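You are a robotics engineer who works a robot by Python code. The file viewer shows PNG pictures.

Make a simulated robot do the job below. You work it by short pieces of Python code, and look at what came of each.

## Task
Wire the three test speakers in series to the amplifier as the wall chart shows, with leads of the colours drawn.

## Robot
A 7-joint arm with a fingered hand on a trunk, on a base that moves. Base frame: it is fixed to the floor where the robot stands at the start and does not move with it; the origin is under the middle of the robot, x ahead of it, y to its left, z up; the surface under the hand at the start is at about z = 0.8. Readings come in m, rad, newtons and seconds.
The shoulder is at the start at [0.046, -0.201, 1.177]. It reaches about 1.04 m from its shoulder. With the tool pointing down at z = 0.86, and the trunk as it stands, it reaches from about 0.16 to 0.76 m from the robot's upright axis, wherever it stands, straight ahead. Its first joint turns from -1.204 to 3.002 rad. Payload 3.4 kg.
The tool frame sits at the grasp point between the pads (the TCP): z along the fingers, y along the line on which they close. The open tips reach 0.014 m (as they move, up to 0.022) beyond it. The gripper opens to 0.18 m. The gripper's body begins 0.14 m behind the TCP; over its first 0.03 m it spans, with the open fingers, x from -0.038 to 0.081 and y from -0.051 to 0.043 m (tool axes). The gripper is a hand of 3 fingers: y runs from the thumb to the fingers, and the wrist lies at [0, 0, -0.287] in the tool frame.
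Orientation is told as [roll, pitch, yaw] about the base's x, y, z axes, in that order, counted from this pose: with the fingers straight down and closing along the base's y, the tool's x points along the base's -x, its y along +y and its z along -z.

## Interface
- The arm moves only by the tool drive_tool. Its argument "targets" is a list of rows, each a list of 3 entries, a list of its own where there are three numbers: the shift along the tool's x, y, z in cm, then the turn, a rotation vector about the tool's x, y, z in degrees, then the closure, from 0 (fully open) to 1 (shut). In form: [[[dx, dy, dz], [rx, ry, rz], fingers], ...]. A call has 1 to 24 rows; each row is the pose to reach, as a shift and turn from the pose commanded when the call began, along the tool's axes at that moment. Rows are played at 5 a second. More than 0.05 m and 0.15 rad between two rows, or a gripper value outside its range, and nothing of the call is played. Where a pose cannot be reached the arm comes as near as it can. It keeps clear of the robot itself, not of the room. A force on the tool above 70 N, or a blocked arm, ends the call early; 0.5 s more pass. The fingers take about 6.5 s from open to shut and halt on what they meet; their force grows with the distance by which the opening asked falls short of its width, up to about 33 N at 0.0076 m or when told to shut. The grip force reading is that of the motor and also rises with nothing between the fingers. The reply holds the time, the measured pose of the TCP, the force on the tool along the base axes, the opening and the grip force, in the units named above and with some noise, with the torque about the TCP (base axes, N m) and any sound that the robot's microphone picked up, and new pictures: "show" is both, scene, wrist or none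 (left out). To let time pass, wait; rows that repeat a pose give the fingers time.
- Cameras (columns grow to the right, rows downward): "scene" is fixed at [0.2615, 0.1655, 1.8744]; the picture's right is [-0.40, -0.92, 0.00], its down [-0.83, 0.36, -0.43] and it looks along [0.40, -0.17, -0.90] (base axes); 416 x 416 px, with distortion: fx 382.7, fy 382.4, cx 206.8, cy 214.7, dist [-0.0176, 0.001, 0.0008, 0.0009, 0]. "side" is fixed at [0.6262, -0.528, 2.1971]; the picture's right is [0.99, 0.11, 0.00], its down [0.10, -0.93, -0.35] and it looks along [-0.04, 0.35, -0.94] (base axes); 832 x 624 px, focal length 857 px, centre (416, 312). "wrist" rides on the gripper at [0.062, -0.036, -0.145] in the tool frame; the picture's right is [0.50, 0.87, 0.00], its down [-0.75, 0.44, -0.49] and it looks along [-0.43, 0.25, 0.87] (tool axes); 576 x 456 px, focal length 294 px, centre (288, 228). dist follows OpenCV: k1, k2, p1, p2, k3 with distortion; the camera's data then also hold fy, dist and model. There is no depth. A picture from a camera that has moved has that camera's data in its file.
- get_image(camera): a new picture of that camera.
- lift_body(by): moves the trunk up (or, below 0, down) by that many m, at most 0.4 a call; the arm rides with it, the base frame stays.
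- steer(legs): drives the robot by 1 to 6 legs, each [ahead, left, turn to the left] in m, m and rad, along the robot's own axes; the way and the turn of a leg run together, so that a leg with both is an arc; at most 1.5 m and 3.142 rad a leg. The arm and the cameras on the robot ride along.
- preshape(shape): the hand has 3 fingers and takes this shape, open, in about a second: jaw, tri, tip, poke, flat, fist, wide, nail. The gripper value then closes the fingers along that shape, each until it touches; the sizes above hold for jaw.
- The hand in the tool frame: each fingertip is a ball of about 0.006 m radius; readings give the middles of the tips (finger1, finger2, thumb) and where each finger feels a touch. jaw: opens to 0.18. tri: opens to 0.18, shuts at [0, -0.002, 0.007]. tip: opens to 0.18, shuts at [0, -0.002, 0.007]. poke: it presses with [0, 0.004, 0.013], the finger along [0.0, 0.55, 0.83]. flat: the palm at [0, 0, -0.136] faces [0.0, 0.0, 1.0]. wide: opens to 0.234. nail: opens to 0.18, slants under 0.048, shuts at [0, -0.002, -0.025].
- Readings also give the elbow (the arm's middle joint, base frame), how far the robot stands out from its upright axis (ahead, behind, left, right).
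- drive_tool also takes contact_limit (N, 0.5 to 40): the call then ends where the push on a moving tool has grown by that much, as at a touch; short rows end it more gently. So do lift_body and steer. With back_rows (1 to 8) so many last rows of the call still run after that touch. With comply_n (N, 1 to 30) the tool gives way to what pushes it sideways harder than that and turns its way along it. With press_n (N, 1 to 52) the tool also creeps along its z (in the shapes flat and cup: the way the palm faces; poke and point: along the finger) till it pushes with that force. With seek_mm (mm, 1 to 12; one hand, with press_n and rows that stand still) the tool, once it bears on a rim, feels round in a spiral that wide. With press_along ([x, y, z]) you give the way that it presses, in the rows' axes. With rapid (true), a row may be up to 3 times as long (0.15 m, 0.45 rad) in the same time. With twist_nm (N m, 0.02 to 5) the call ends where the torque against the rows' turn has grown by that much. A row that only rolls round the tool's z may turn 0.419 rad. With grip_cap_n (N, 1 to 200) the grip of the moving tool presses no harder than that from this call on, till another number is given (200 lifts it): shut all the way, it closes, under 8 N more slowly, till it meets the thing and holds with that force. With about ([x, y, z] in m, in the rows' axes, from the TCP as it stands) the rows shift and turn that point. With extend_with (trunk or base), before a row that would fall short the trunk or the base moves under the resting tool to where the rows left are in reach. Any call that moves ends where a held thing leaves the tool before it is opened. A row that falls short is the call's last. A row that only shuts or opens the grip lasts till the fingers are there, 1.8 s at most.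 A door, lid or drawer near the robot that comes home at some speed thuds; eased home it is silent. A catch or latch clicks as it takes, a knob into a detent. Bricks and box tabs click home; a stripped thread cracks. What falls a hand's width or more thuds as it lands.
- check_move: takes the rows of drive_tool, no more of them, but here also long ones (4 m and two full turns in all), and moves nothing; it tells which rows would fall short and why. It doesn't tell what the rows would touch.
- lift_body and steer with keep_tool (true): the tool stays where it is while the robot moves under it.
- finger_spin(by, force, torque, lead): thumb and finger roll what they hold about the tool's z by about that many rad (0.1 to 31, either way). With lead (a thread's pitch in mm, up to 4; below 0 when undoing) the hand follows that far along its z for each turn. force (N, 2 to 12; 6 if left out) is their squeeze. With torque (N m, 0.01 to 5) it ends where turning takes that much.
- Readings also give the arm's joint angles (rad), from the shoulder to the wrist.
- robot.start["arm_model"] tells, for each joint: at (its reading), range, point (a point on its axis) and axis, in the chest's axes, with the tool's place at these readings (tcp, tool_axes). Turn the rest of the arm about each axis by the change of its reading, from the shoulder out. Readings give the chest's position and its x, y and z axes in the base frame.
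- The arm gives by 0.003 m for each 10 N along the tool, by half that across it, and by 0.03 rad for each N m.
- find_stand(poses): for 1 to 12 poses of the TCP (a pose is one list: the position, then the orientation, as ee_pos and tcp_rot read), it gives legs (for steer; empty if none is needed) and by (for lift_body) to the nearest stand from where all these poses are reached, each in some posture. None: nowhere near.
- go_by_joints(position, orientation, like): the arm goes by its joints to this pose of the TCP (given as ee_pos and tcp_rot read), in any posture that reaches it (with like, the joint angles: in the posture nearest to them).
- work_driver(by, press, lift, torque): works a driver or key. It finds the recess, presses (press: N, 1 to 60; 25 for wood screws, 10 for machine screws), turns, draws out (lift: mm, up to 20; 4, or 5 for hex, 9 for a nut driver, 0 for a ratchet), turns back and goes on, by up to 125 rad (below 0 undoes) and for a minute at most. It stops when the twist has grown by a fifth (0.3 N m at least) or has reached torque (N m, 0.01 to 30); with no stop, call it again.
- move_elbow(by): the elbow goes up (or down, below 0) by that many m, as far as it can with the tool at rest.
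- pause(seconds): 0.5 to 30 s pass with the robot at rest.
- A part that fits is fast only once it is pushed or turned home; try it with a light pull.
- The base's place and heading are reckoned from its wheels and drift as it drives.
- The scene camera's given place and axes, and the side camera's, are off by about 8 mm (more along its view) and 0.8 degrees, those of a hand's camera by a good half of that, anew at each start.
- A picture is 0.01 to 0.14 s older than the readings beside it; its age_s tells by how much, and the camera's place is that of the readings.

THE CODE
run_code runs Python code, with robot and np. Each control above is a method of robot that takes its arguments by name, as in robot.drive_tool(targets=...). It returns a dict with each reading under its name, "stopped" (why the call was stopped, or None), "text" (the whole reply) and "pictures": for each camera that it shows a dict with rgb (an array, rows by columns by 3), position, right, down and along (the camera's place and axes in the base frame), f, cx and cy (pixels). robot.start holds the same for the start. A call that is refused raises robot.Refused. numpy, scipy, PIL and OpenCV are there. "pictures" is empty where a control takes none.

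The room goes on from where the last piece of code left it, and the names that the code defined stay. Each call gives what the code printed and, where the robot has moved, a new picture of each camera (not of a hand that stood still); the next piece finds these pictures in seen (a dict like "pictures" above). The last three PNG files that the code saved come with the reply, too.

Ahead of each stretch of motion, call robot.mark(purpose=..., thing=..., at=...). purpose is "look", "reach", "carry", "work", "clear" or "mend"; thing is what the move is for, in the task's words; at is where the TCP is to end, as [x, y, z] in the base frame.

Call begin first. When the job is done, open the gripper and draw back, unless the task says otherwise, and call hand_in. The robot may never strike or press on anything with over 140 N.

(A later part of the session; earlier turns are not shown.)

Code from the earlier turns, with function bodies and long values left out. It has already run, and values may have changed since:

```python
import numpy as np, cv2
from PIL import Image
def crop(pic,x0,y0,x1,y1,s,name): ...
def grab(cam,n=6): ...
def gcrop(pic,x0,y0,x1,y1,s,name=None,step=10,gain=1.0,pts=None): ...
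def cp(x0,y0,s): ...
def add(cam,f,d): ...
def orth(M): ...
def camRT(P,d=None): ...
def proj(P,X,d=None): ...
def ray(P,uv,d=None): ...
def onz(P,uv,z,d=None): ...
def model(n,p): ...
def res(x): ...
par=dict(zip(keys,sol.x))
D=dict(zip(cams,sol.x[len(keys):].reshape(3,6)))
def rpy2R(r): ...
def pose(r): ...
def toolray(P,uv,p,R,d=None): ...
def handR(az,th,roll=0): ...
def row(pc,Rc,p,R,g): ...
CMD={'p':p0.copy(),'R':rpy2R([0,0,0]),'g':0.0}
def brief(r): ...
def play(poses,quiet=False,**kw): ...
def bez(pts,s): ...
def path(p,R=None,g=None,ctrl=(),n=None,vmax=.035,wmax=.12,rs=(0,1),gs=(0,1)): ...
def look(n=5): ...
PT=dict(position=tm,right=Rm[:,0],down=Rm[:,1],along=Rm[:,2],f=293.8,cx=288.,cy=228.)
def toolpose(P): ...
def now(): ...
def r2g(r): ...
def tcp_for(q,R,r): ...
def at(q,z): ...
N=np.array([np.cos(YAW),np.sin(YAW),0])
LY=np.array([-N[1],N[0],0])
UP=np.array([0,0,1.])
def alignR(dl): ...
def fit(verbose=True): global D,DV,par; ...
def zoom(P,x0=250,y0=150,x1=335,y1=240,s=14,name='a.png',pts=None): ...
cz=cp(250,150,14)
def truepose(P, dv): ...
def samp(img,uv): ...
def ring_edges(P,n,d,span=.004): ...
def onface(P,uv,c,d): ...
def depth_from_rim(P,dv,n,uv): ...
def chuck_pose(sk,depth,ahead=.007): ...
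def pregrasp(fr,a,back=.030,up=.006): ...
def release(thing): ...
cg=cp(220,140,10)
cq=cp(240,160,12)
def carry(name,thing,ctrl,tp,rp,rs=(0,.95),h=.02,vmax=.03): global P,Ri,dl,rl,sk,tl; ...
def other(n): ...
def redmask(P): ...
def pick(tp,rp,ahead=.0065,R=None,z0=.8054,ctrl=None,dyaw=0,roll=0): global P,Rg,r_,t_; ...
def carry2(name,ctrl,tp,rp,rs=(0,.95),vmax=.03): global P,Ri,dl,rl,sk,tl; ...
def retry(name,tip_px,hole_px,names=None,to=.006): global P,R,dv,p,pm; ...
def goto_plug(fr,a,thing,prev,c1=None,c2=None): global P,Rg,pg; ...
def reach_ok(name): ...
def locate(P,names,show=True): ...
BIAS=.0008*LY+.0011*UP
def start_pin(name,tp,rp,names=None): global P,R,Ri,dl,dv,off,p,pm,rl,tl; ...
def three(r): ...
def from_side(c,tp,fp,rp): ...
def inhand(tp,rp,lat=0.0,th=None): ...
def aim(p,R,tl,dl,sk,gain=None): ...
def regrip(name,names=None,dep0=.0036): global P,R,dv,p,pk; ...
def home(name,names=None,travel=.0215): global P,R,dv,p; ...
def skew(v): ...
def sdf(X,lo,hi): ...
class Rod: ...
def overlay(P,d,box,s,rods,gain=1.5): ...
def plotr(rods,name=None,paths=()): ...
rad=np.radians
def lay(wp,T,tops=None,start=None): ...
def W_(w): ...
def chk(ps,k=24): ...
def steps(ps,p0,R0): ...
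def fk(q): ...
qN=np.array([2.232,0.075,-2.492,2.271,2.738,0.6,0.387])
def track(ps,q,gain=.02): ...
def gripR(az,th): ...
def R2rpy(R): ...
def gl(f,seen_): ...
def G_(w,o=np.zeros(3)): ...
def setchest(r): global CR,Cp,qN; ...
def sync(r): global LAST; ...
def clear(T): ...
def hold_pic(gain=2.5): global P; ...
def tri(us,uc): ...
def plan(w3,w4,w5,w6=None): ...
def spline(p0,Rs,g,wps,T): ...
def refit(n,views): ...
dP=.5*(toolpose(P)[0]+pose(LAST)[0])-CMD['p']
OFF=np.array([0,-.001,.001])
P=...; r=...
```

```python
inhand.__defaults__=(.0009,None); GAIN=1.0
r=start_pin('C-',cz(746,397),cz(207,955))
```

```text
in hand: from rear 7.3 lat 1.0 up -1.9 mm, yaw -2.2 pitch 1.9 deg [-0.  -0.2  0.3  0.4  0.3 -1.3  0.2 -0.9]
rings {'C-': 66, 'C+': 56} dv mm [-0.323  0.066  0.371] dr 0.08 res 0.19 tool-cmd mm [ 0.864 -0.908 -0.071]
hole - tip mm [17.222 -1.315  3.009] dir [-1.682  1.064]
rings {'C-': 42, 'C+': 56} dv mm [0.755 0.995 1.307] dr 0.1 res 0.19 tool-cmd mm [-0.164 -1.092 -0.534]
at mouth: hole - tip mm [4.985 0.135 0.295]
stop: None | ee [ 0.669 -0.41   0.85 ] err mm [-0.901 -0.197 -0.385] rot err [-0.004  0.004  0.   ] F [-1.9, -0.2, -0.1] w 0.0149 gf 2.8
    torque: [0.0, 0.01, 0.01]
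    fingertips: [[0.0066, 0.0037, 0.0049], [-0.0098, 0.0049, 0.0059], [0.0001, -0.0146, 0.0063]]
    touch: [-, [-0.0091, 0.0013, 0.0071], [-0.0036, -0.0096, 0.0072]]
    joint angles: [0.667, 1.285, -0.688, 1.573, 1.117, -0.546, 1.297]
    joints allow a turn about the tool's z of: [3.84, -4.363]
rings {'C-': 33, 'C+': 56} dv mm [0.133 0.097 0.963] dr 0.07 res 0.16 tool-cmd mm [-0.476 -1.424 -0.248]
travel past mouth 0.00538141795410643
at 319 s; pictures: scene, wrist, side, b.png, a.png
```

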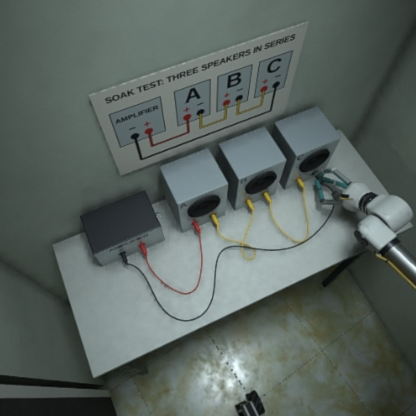

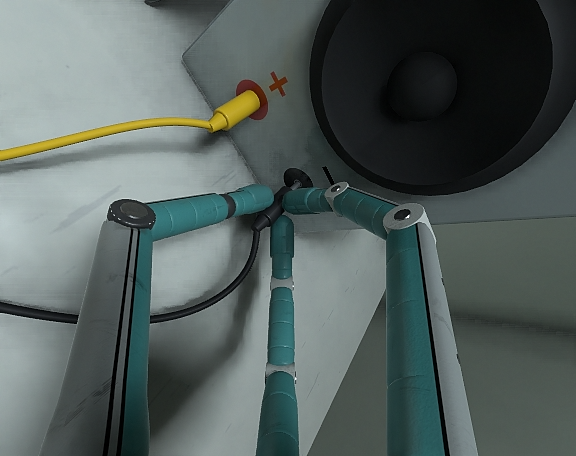

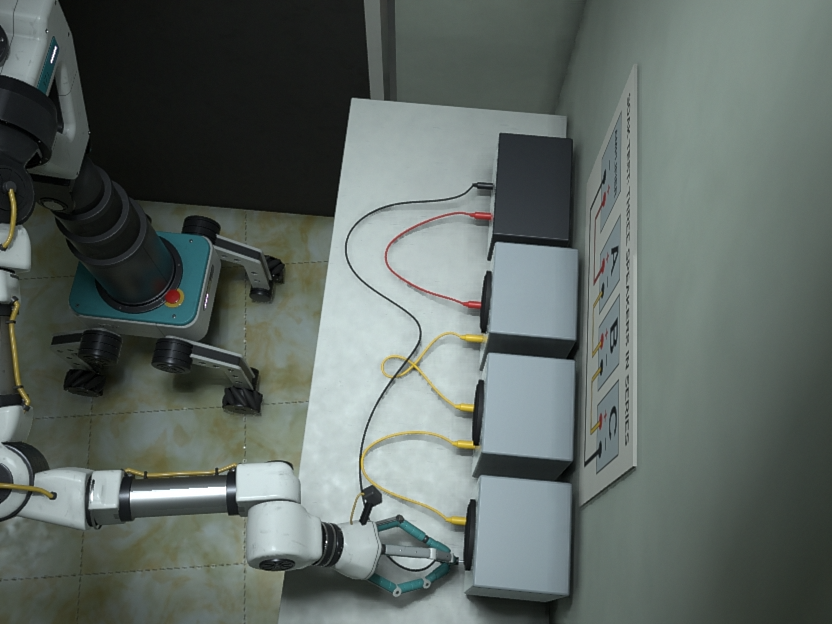

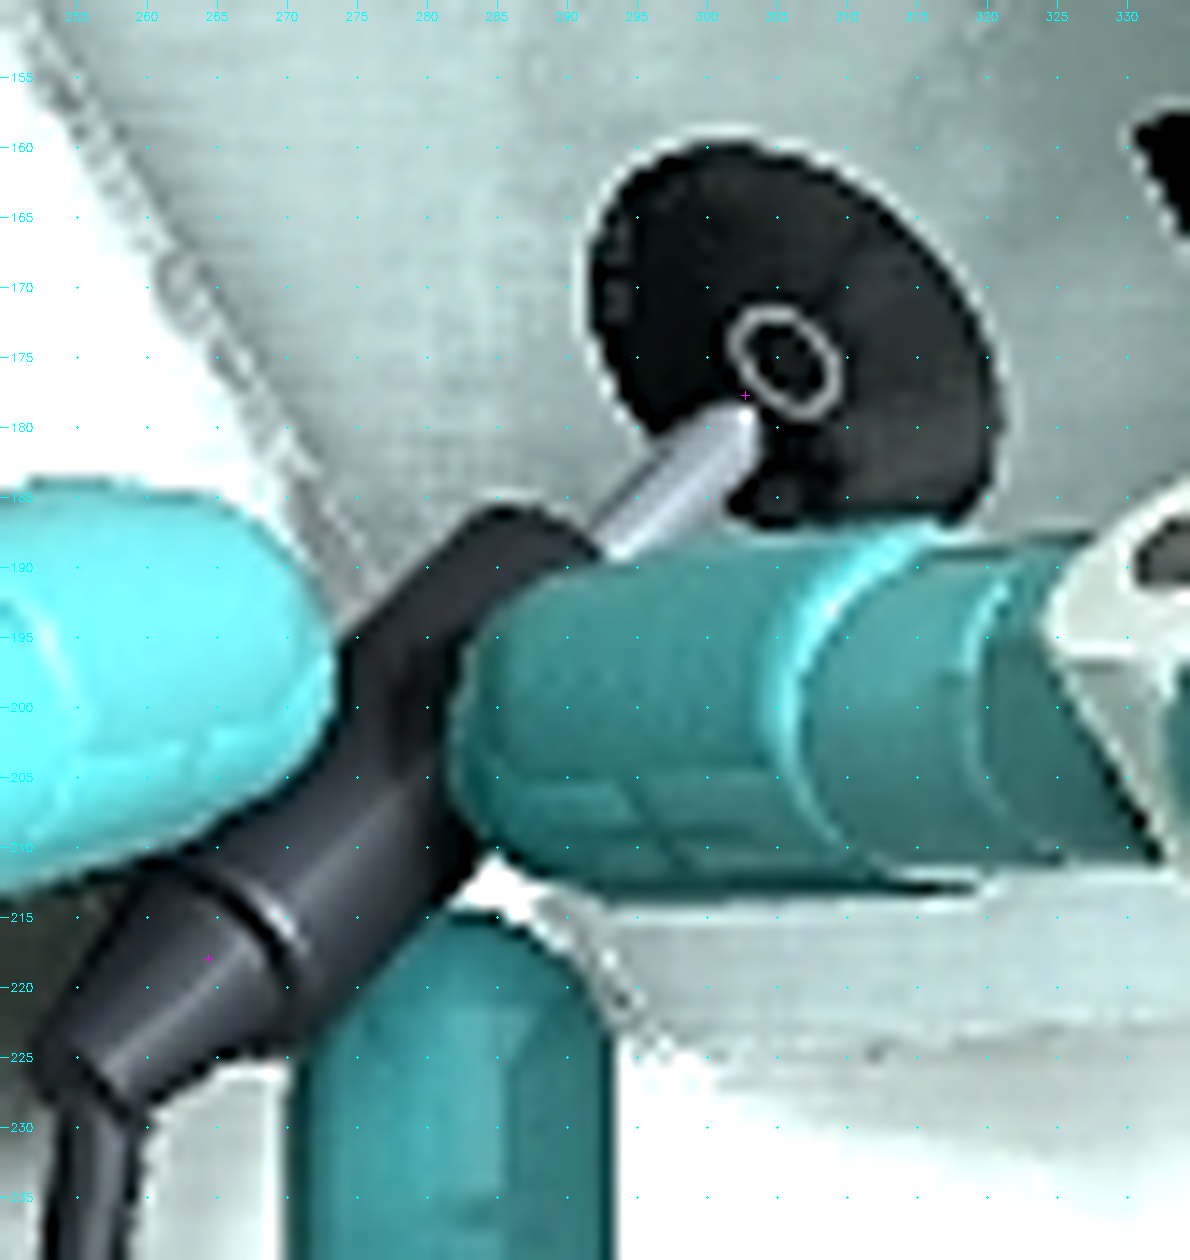

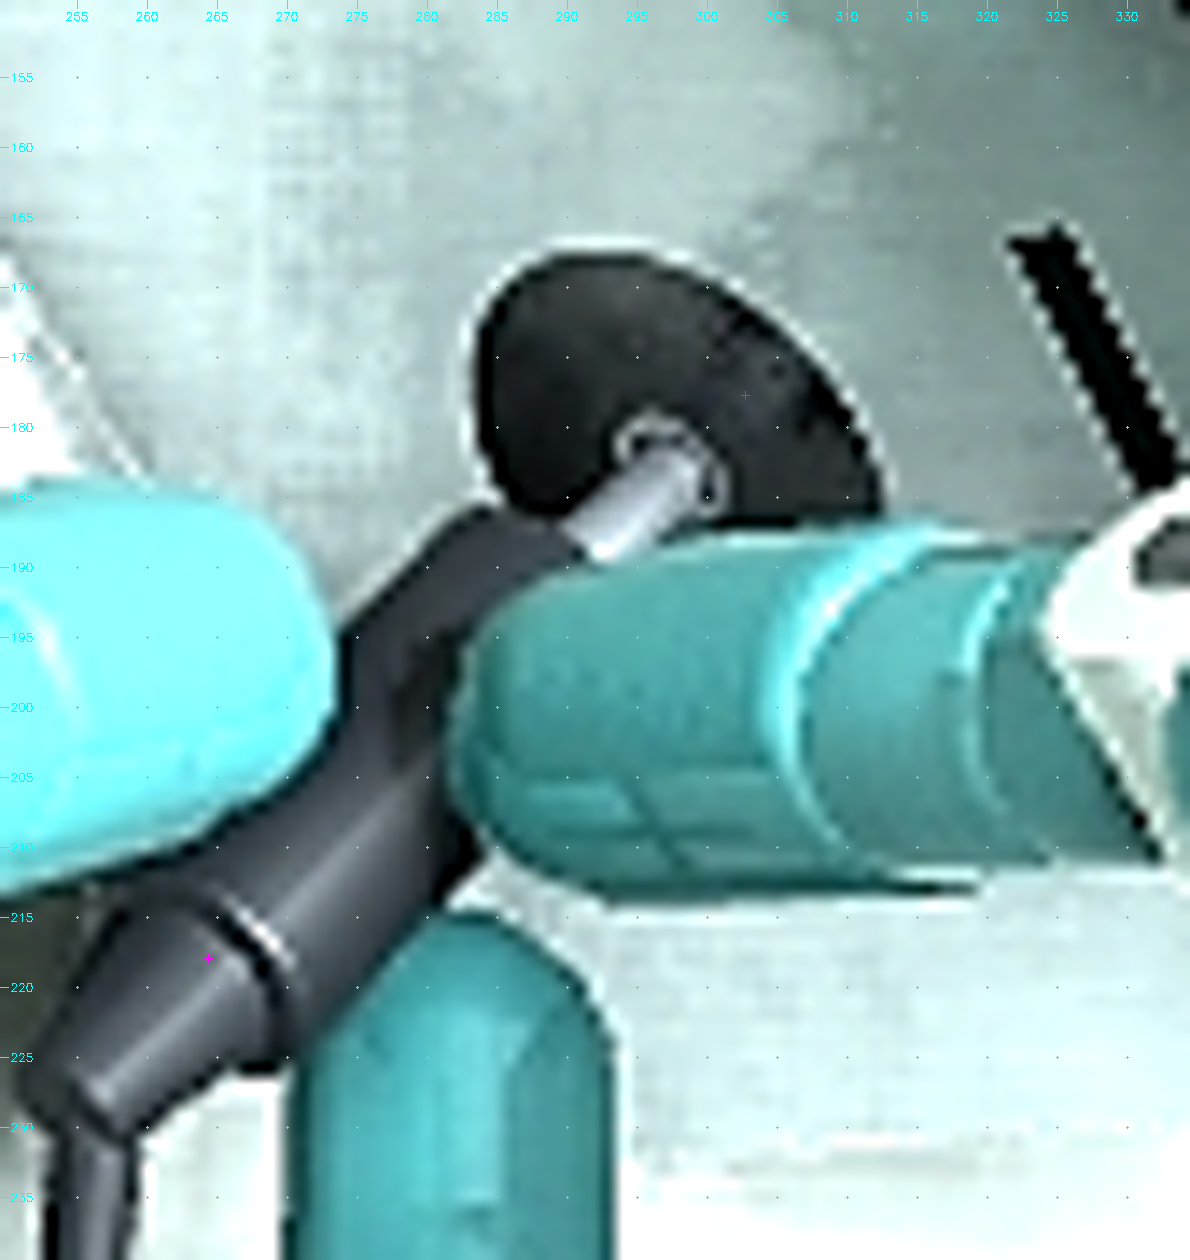

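```python
r=regrip('C-')
if three(r): r=home('C-')
setchest(r)
```

```text
stop: None | ee [ 0.664 -0.41   0.842] err mm [ 0.367 -0.753  0.503] rot err [-0.002  0.001 -0.004] F [0.0, -0.7, 2.2] w 0.0109 gf 10.1
    mean force: [-0.09, 0.24, 1.13]
    torque: [0.0, -0.08, -0.02]
    fingertips: [[0.0093, 0.0053, 0.007], [-0.0078, 0.0062, 0.0074], [-0.0005, -0.0099, 0.0071]]
    touch: [[0.0064, 0.0035, 0.0087], [-0.0055, 0.0032, 0.0063], [-0.0003, -0.0072, 0.006]]
    joint angles: [0.295, 1.213, -0.436, 1.576, 0.62, -0.243, 1.674]
    joints allow a turn about the tool's z of: [4.189, -6.283]
rings {'C-': 34, 'C+': 55} dv mm [-0.042  0.545  1.054] dr 0.08 res 0.15 tool-cmd mm [-0.007 -1.244 -0.622]
stop: None | ee [ 0.68  -0.41   0.844] err mm [-5.529 -1.243  2.103] rot err [-0.004  0.002 -0.005] F [-14.5, 0.5, 4.2] w 0.012 gf 14.7
    torque: [-0.02, -0.06, 0.01]
    fingertips: [[0.0072, 0.0044, 0.0067], [-0.0076, 0.0041, 0.006], [0.0001, -0.0109, 0.0072]]
    touch: [[0.0067, 0.0018, 0.0089], [-0.0054, 0.0018, 0.0052], [0.0006, -0.0079, 0.0059]]
    joint angles: [0.417, 1.194, -0.534, 1.527, 0.684, -0.255, 1.611]
    joints allow a turn about the tool's z of: [4.189, -6.283]
    heard: snap
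rings {'C-': 17, 'C+': 56} dv mm [1.059 0.509 1.268] dr 0.09 res 0.14 tool-cmd mm [-5.945 -2.009  1.108]
travel 0.015549010965775378
stop: None | ee [ 0.677 -0.41   0.842] err mm [ 2.269 -0.449  0.703] rot err [-0.004  0.    -0.002] F [5.9, -0.4, 1.8] w 0.0113 gf 14.9
    torque: [0.0, -0.07, 0.0]
    fingertips: [[0.0089, 0.005, 0.0058], [-0.0085, 0.0047, 0.0059], [0.0001, -0.0109, 0.0072]]
    touch: [[0.0069, 0.0025, 0.0089], [-0.0052, 0.0031, 0.0057], [0.0001, -0.0072, 0.0067]]
    joint angles: [0.375, 1.196, -0.496, 1.543, 0.66, -0.25, 1.63]
    joints allow a turn about the tool's z of: [4.189, -6.283]
rings {'C-': 21, 'C+': 56} dv mm [0.717 1.497 0.578] dr 0.09 res 0.11 tool-cmd mm [ 2.695 -1.314  0.265]
moved in pull -0.00204854389602513
at 326 s; pictures: scene, wrist, side, c.png, b.png
```

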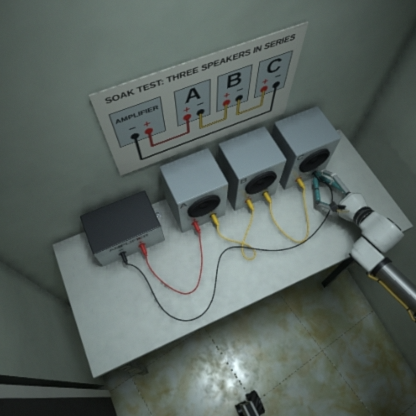

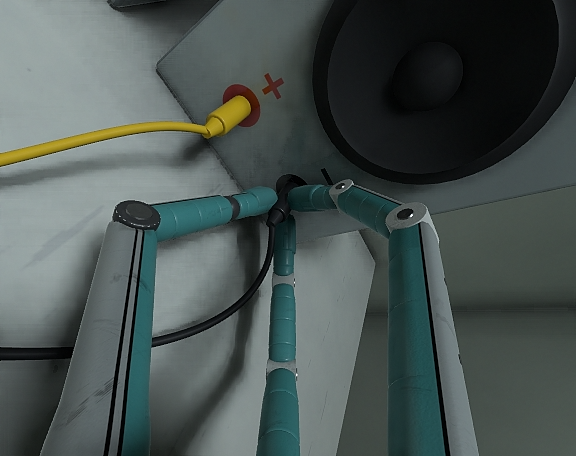

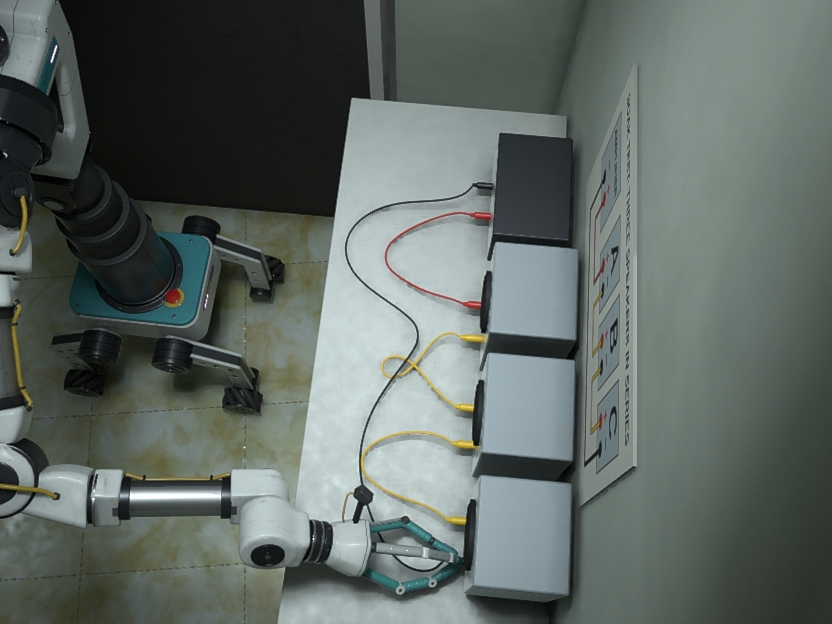

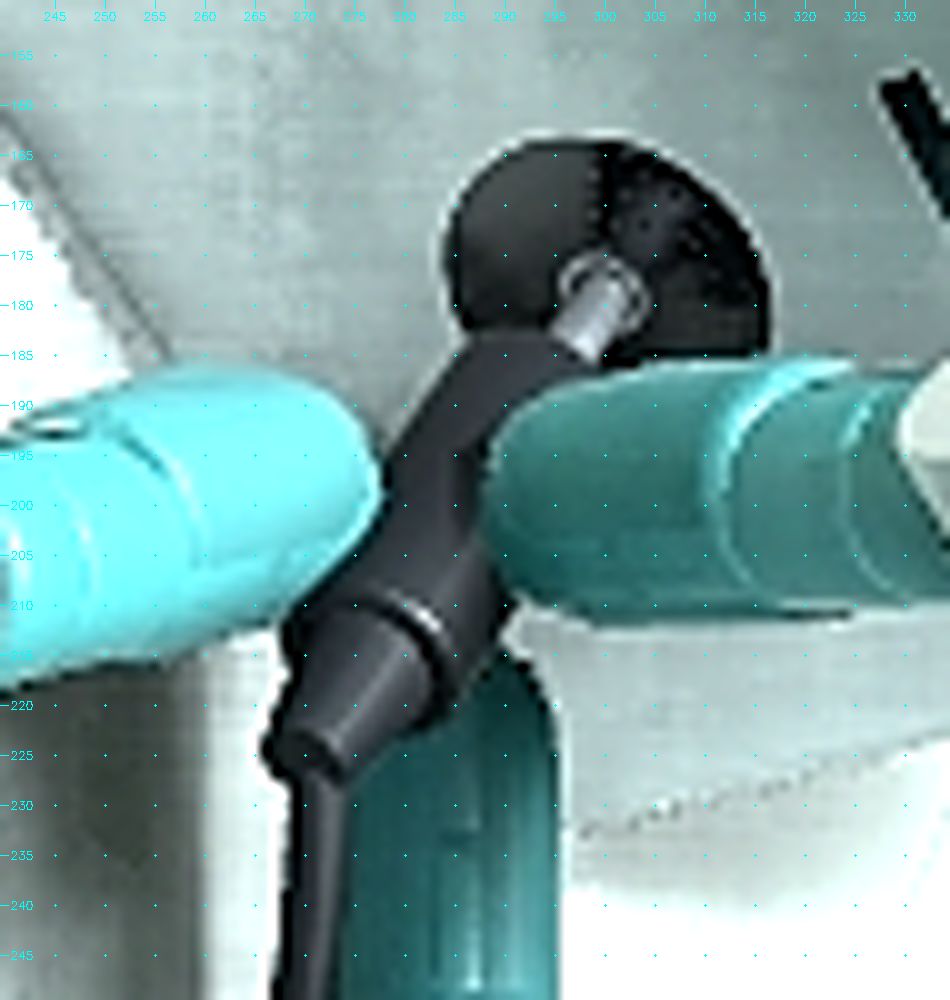

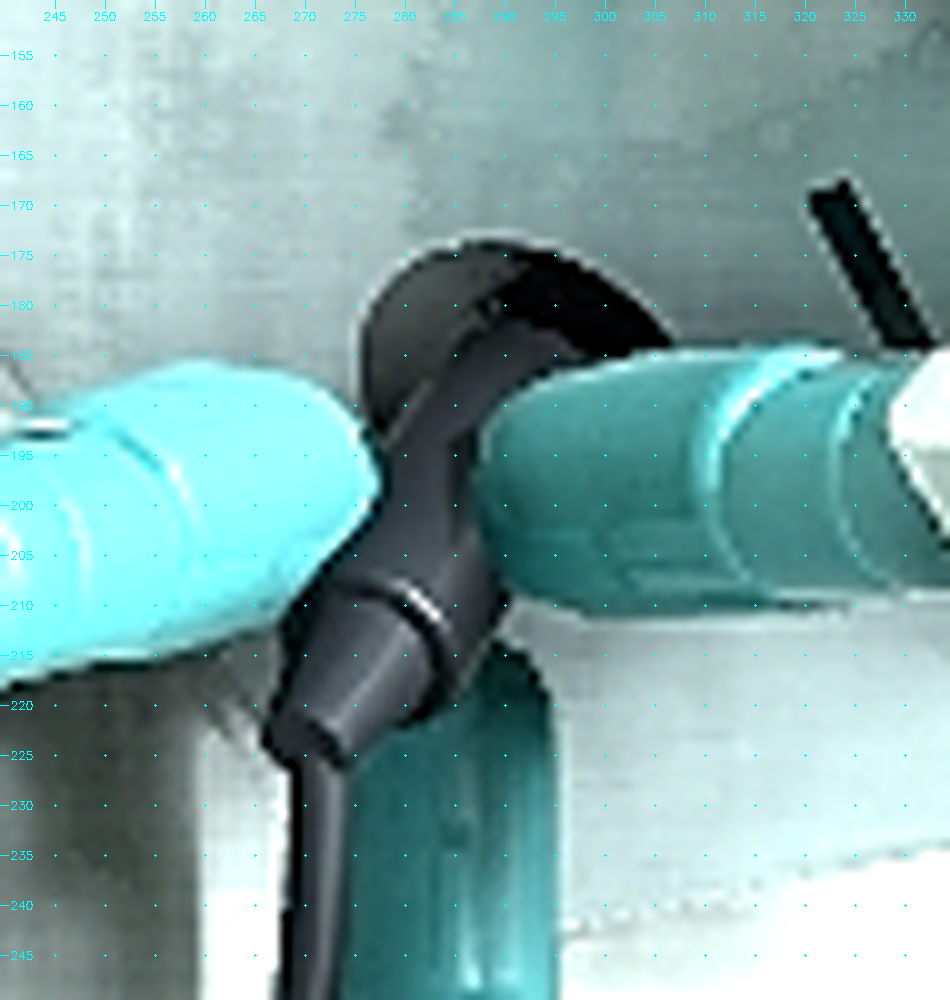

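```python
endp=np.array([.50,-.44,1.02]); Re=handR(rad(-12),rad(60))
sv=dict(CMD); CMD['p']=CMD['p']-.014*N+.014*UP; CMD['g']=r2g(.0195)
ps=path(endp,Re,.45,ctrl=[CMD['p']-.04*N+.05*UP],n=16,rs=(.2,1),gs=(.2,1)); CMD.update(sv)
t1=chk(ps); print(t1.split('\n')[0])
if t1.startswith('every'):
    r=release('black lead, plug in C -')
    if not r['stopped'] and r['gripper_width']>.02:
        robot.mark(purpose='clear',thing='wired speakers and amplifier',at=endp.tolist())
        r=play(ps)
Ps=grab('side',8); Pc=grab('scene',8)
nm=['M-','M+','A+','A-','B+','B-','C+','C-']; tiles=[]
for n in nm:
    u=proj(Ps,model(n,par),D['side']).round().astype(int); t_i=gcrop(Ps,u[0]-34,u[1]-12,u[0]+12,u[1]+12,10,step=0,gain=1.2); cv2.putText(t_i,n,(8,28),0,.9,(0,0,255),2); tiles.append(t_i)
Image.fromarray(np.vstack([np.hstack(tiles[i:i+2]) for i in range(0,8,2)])).save('a.png')
gcrop(Pc,60,10,370,340,4,'b.png',step=0,gain=1.3);
```

```text
every row is in reach
stop: None | ee [ 0.661 -0.408  0.856] err mm [0.366 1.705 0.603] rot err [-0.004  0.005 -0.004] F [-0.1, -0.4, -0.5] w 0.0262 gf 0.1
    torque: [-0.01, 0.0, 0.03]
    fingertips: [[0.0167, 0.0097, 0.0075], [-0.0159, 0.0105, 0.0077], [0.0001, -0.019, 0.0063]]
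    joint angles: [0.279, 1.241, -0.417, 1.607, 0.63, -0.26, 1.686]
    joints allow a turn about the tool's z of: [4.189, -6.283]
stop: None | ee [ 0.5   -0.439  1.02 ] err mm [-0.2  0.7  0.3] rot err [-0.002  0.005  0.006] F [1.3, -1.0, -0.7] w 0.0996 gf 0.1
    torque: [0.0, 0.01, -0.02]
    fingertips: [[0.0479, 0.0279, 0.0083], [-0.0484, 0.0282, 0.0077], [0.0001, -0.0557, 0.008]]
    joint angles: [-0.668, 1.166, 0.934, 2.175, 0.855, -0.908, 1.648]
    joints allow a turn about the tool's z of: [4.363, -4.712]
at 331 s; pictures: scene, wrist, side, a.png, b.png
```

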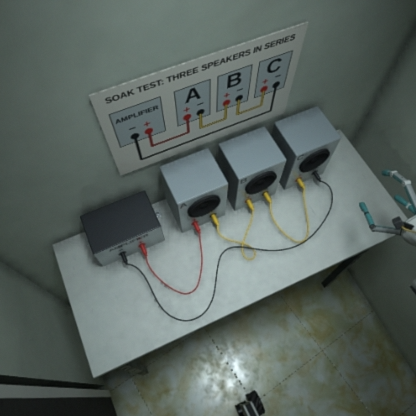

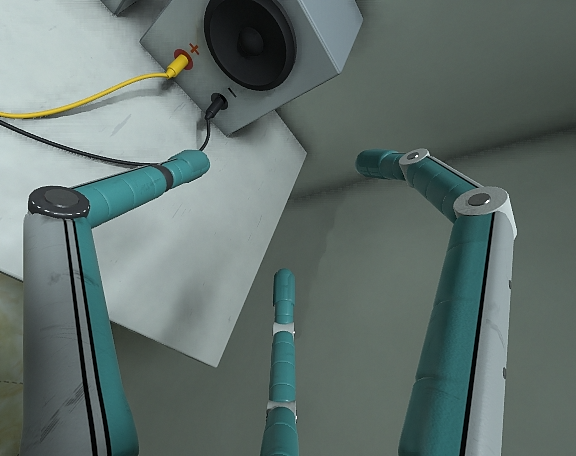

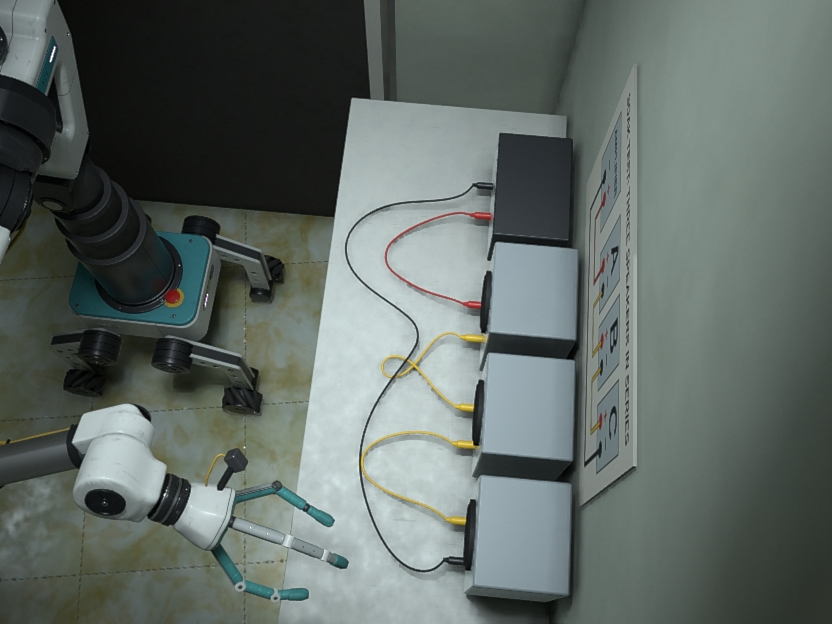

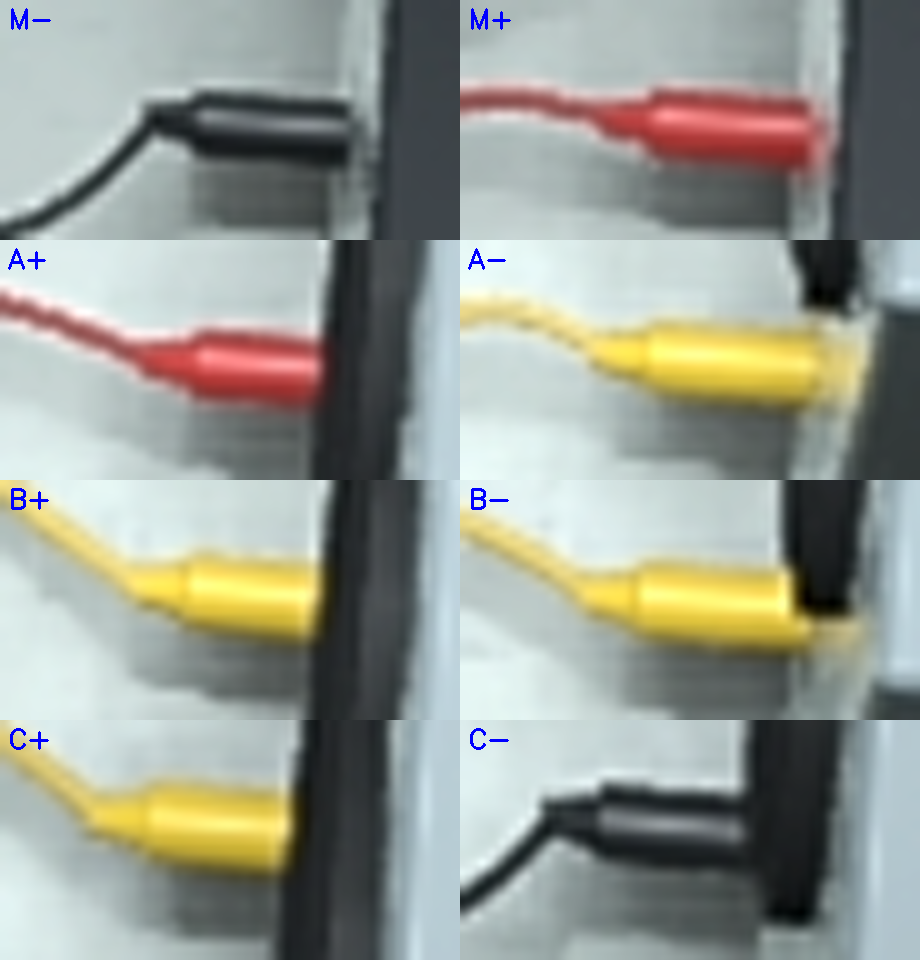

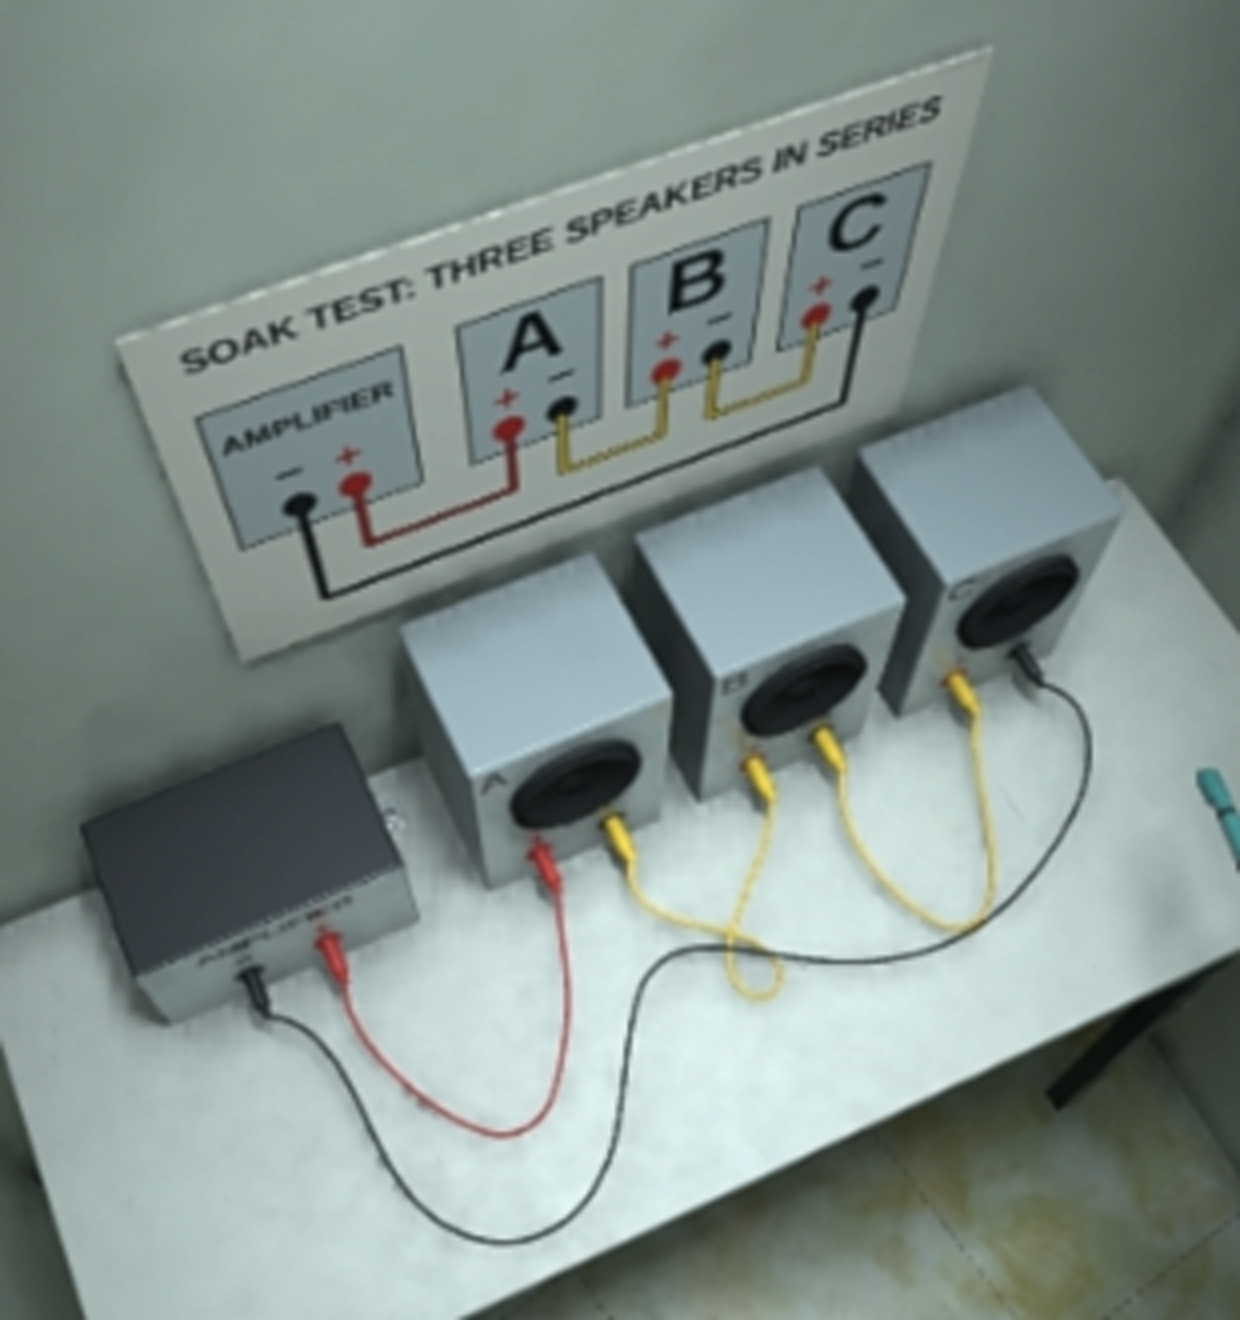

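Request:
hand_in()

```text
Handed in.
```

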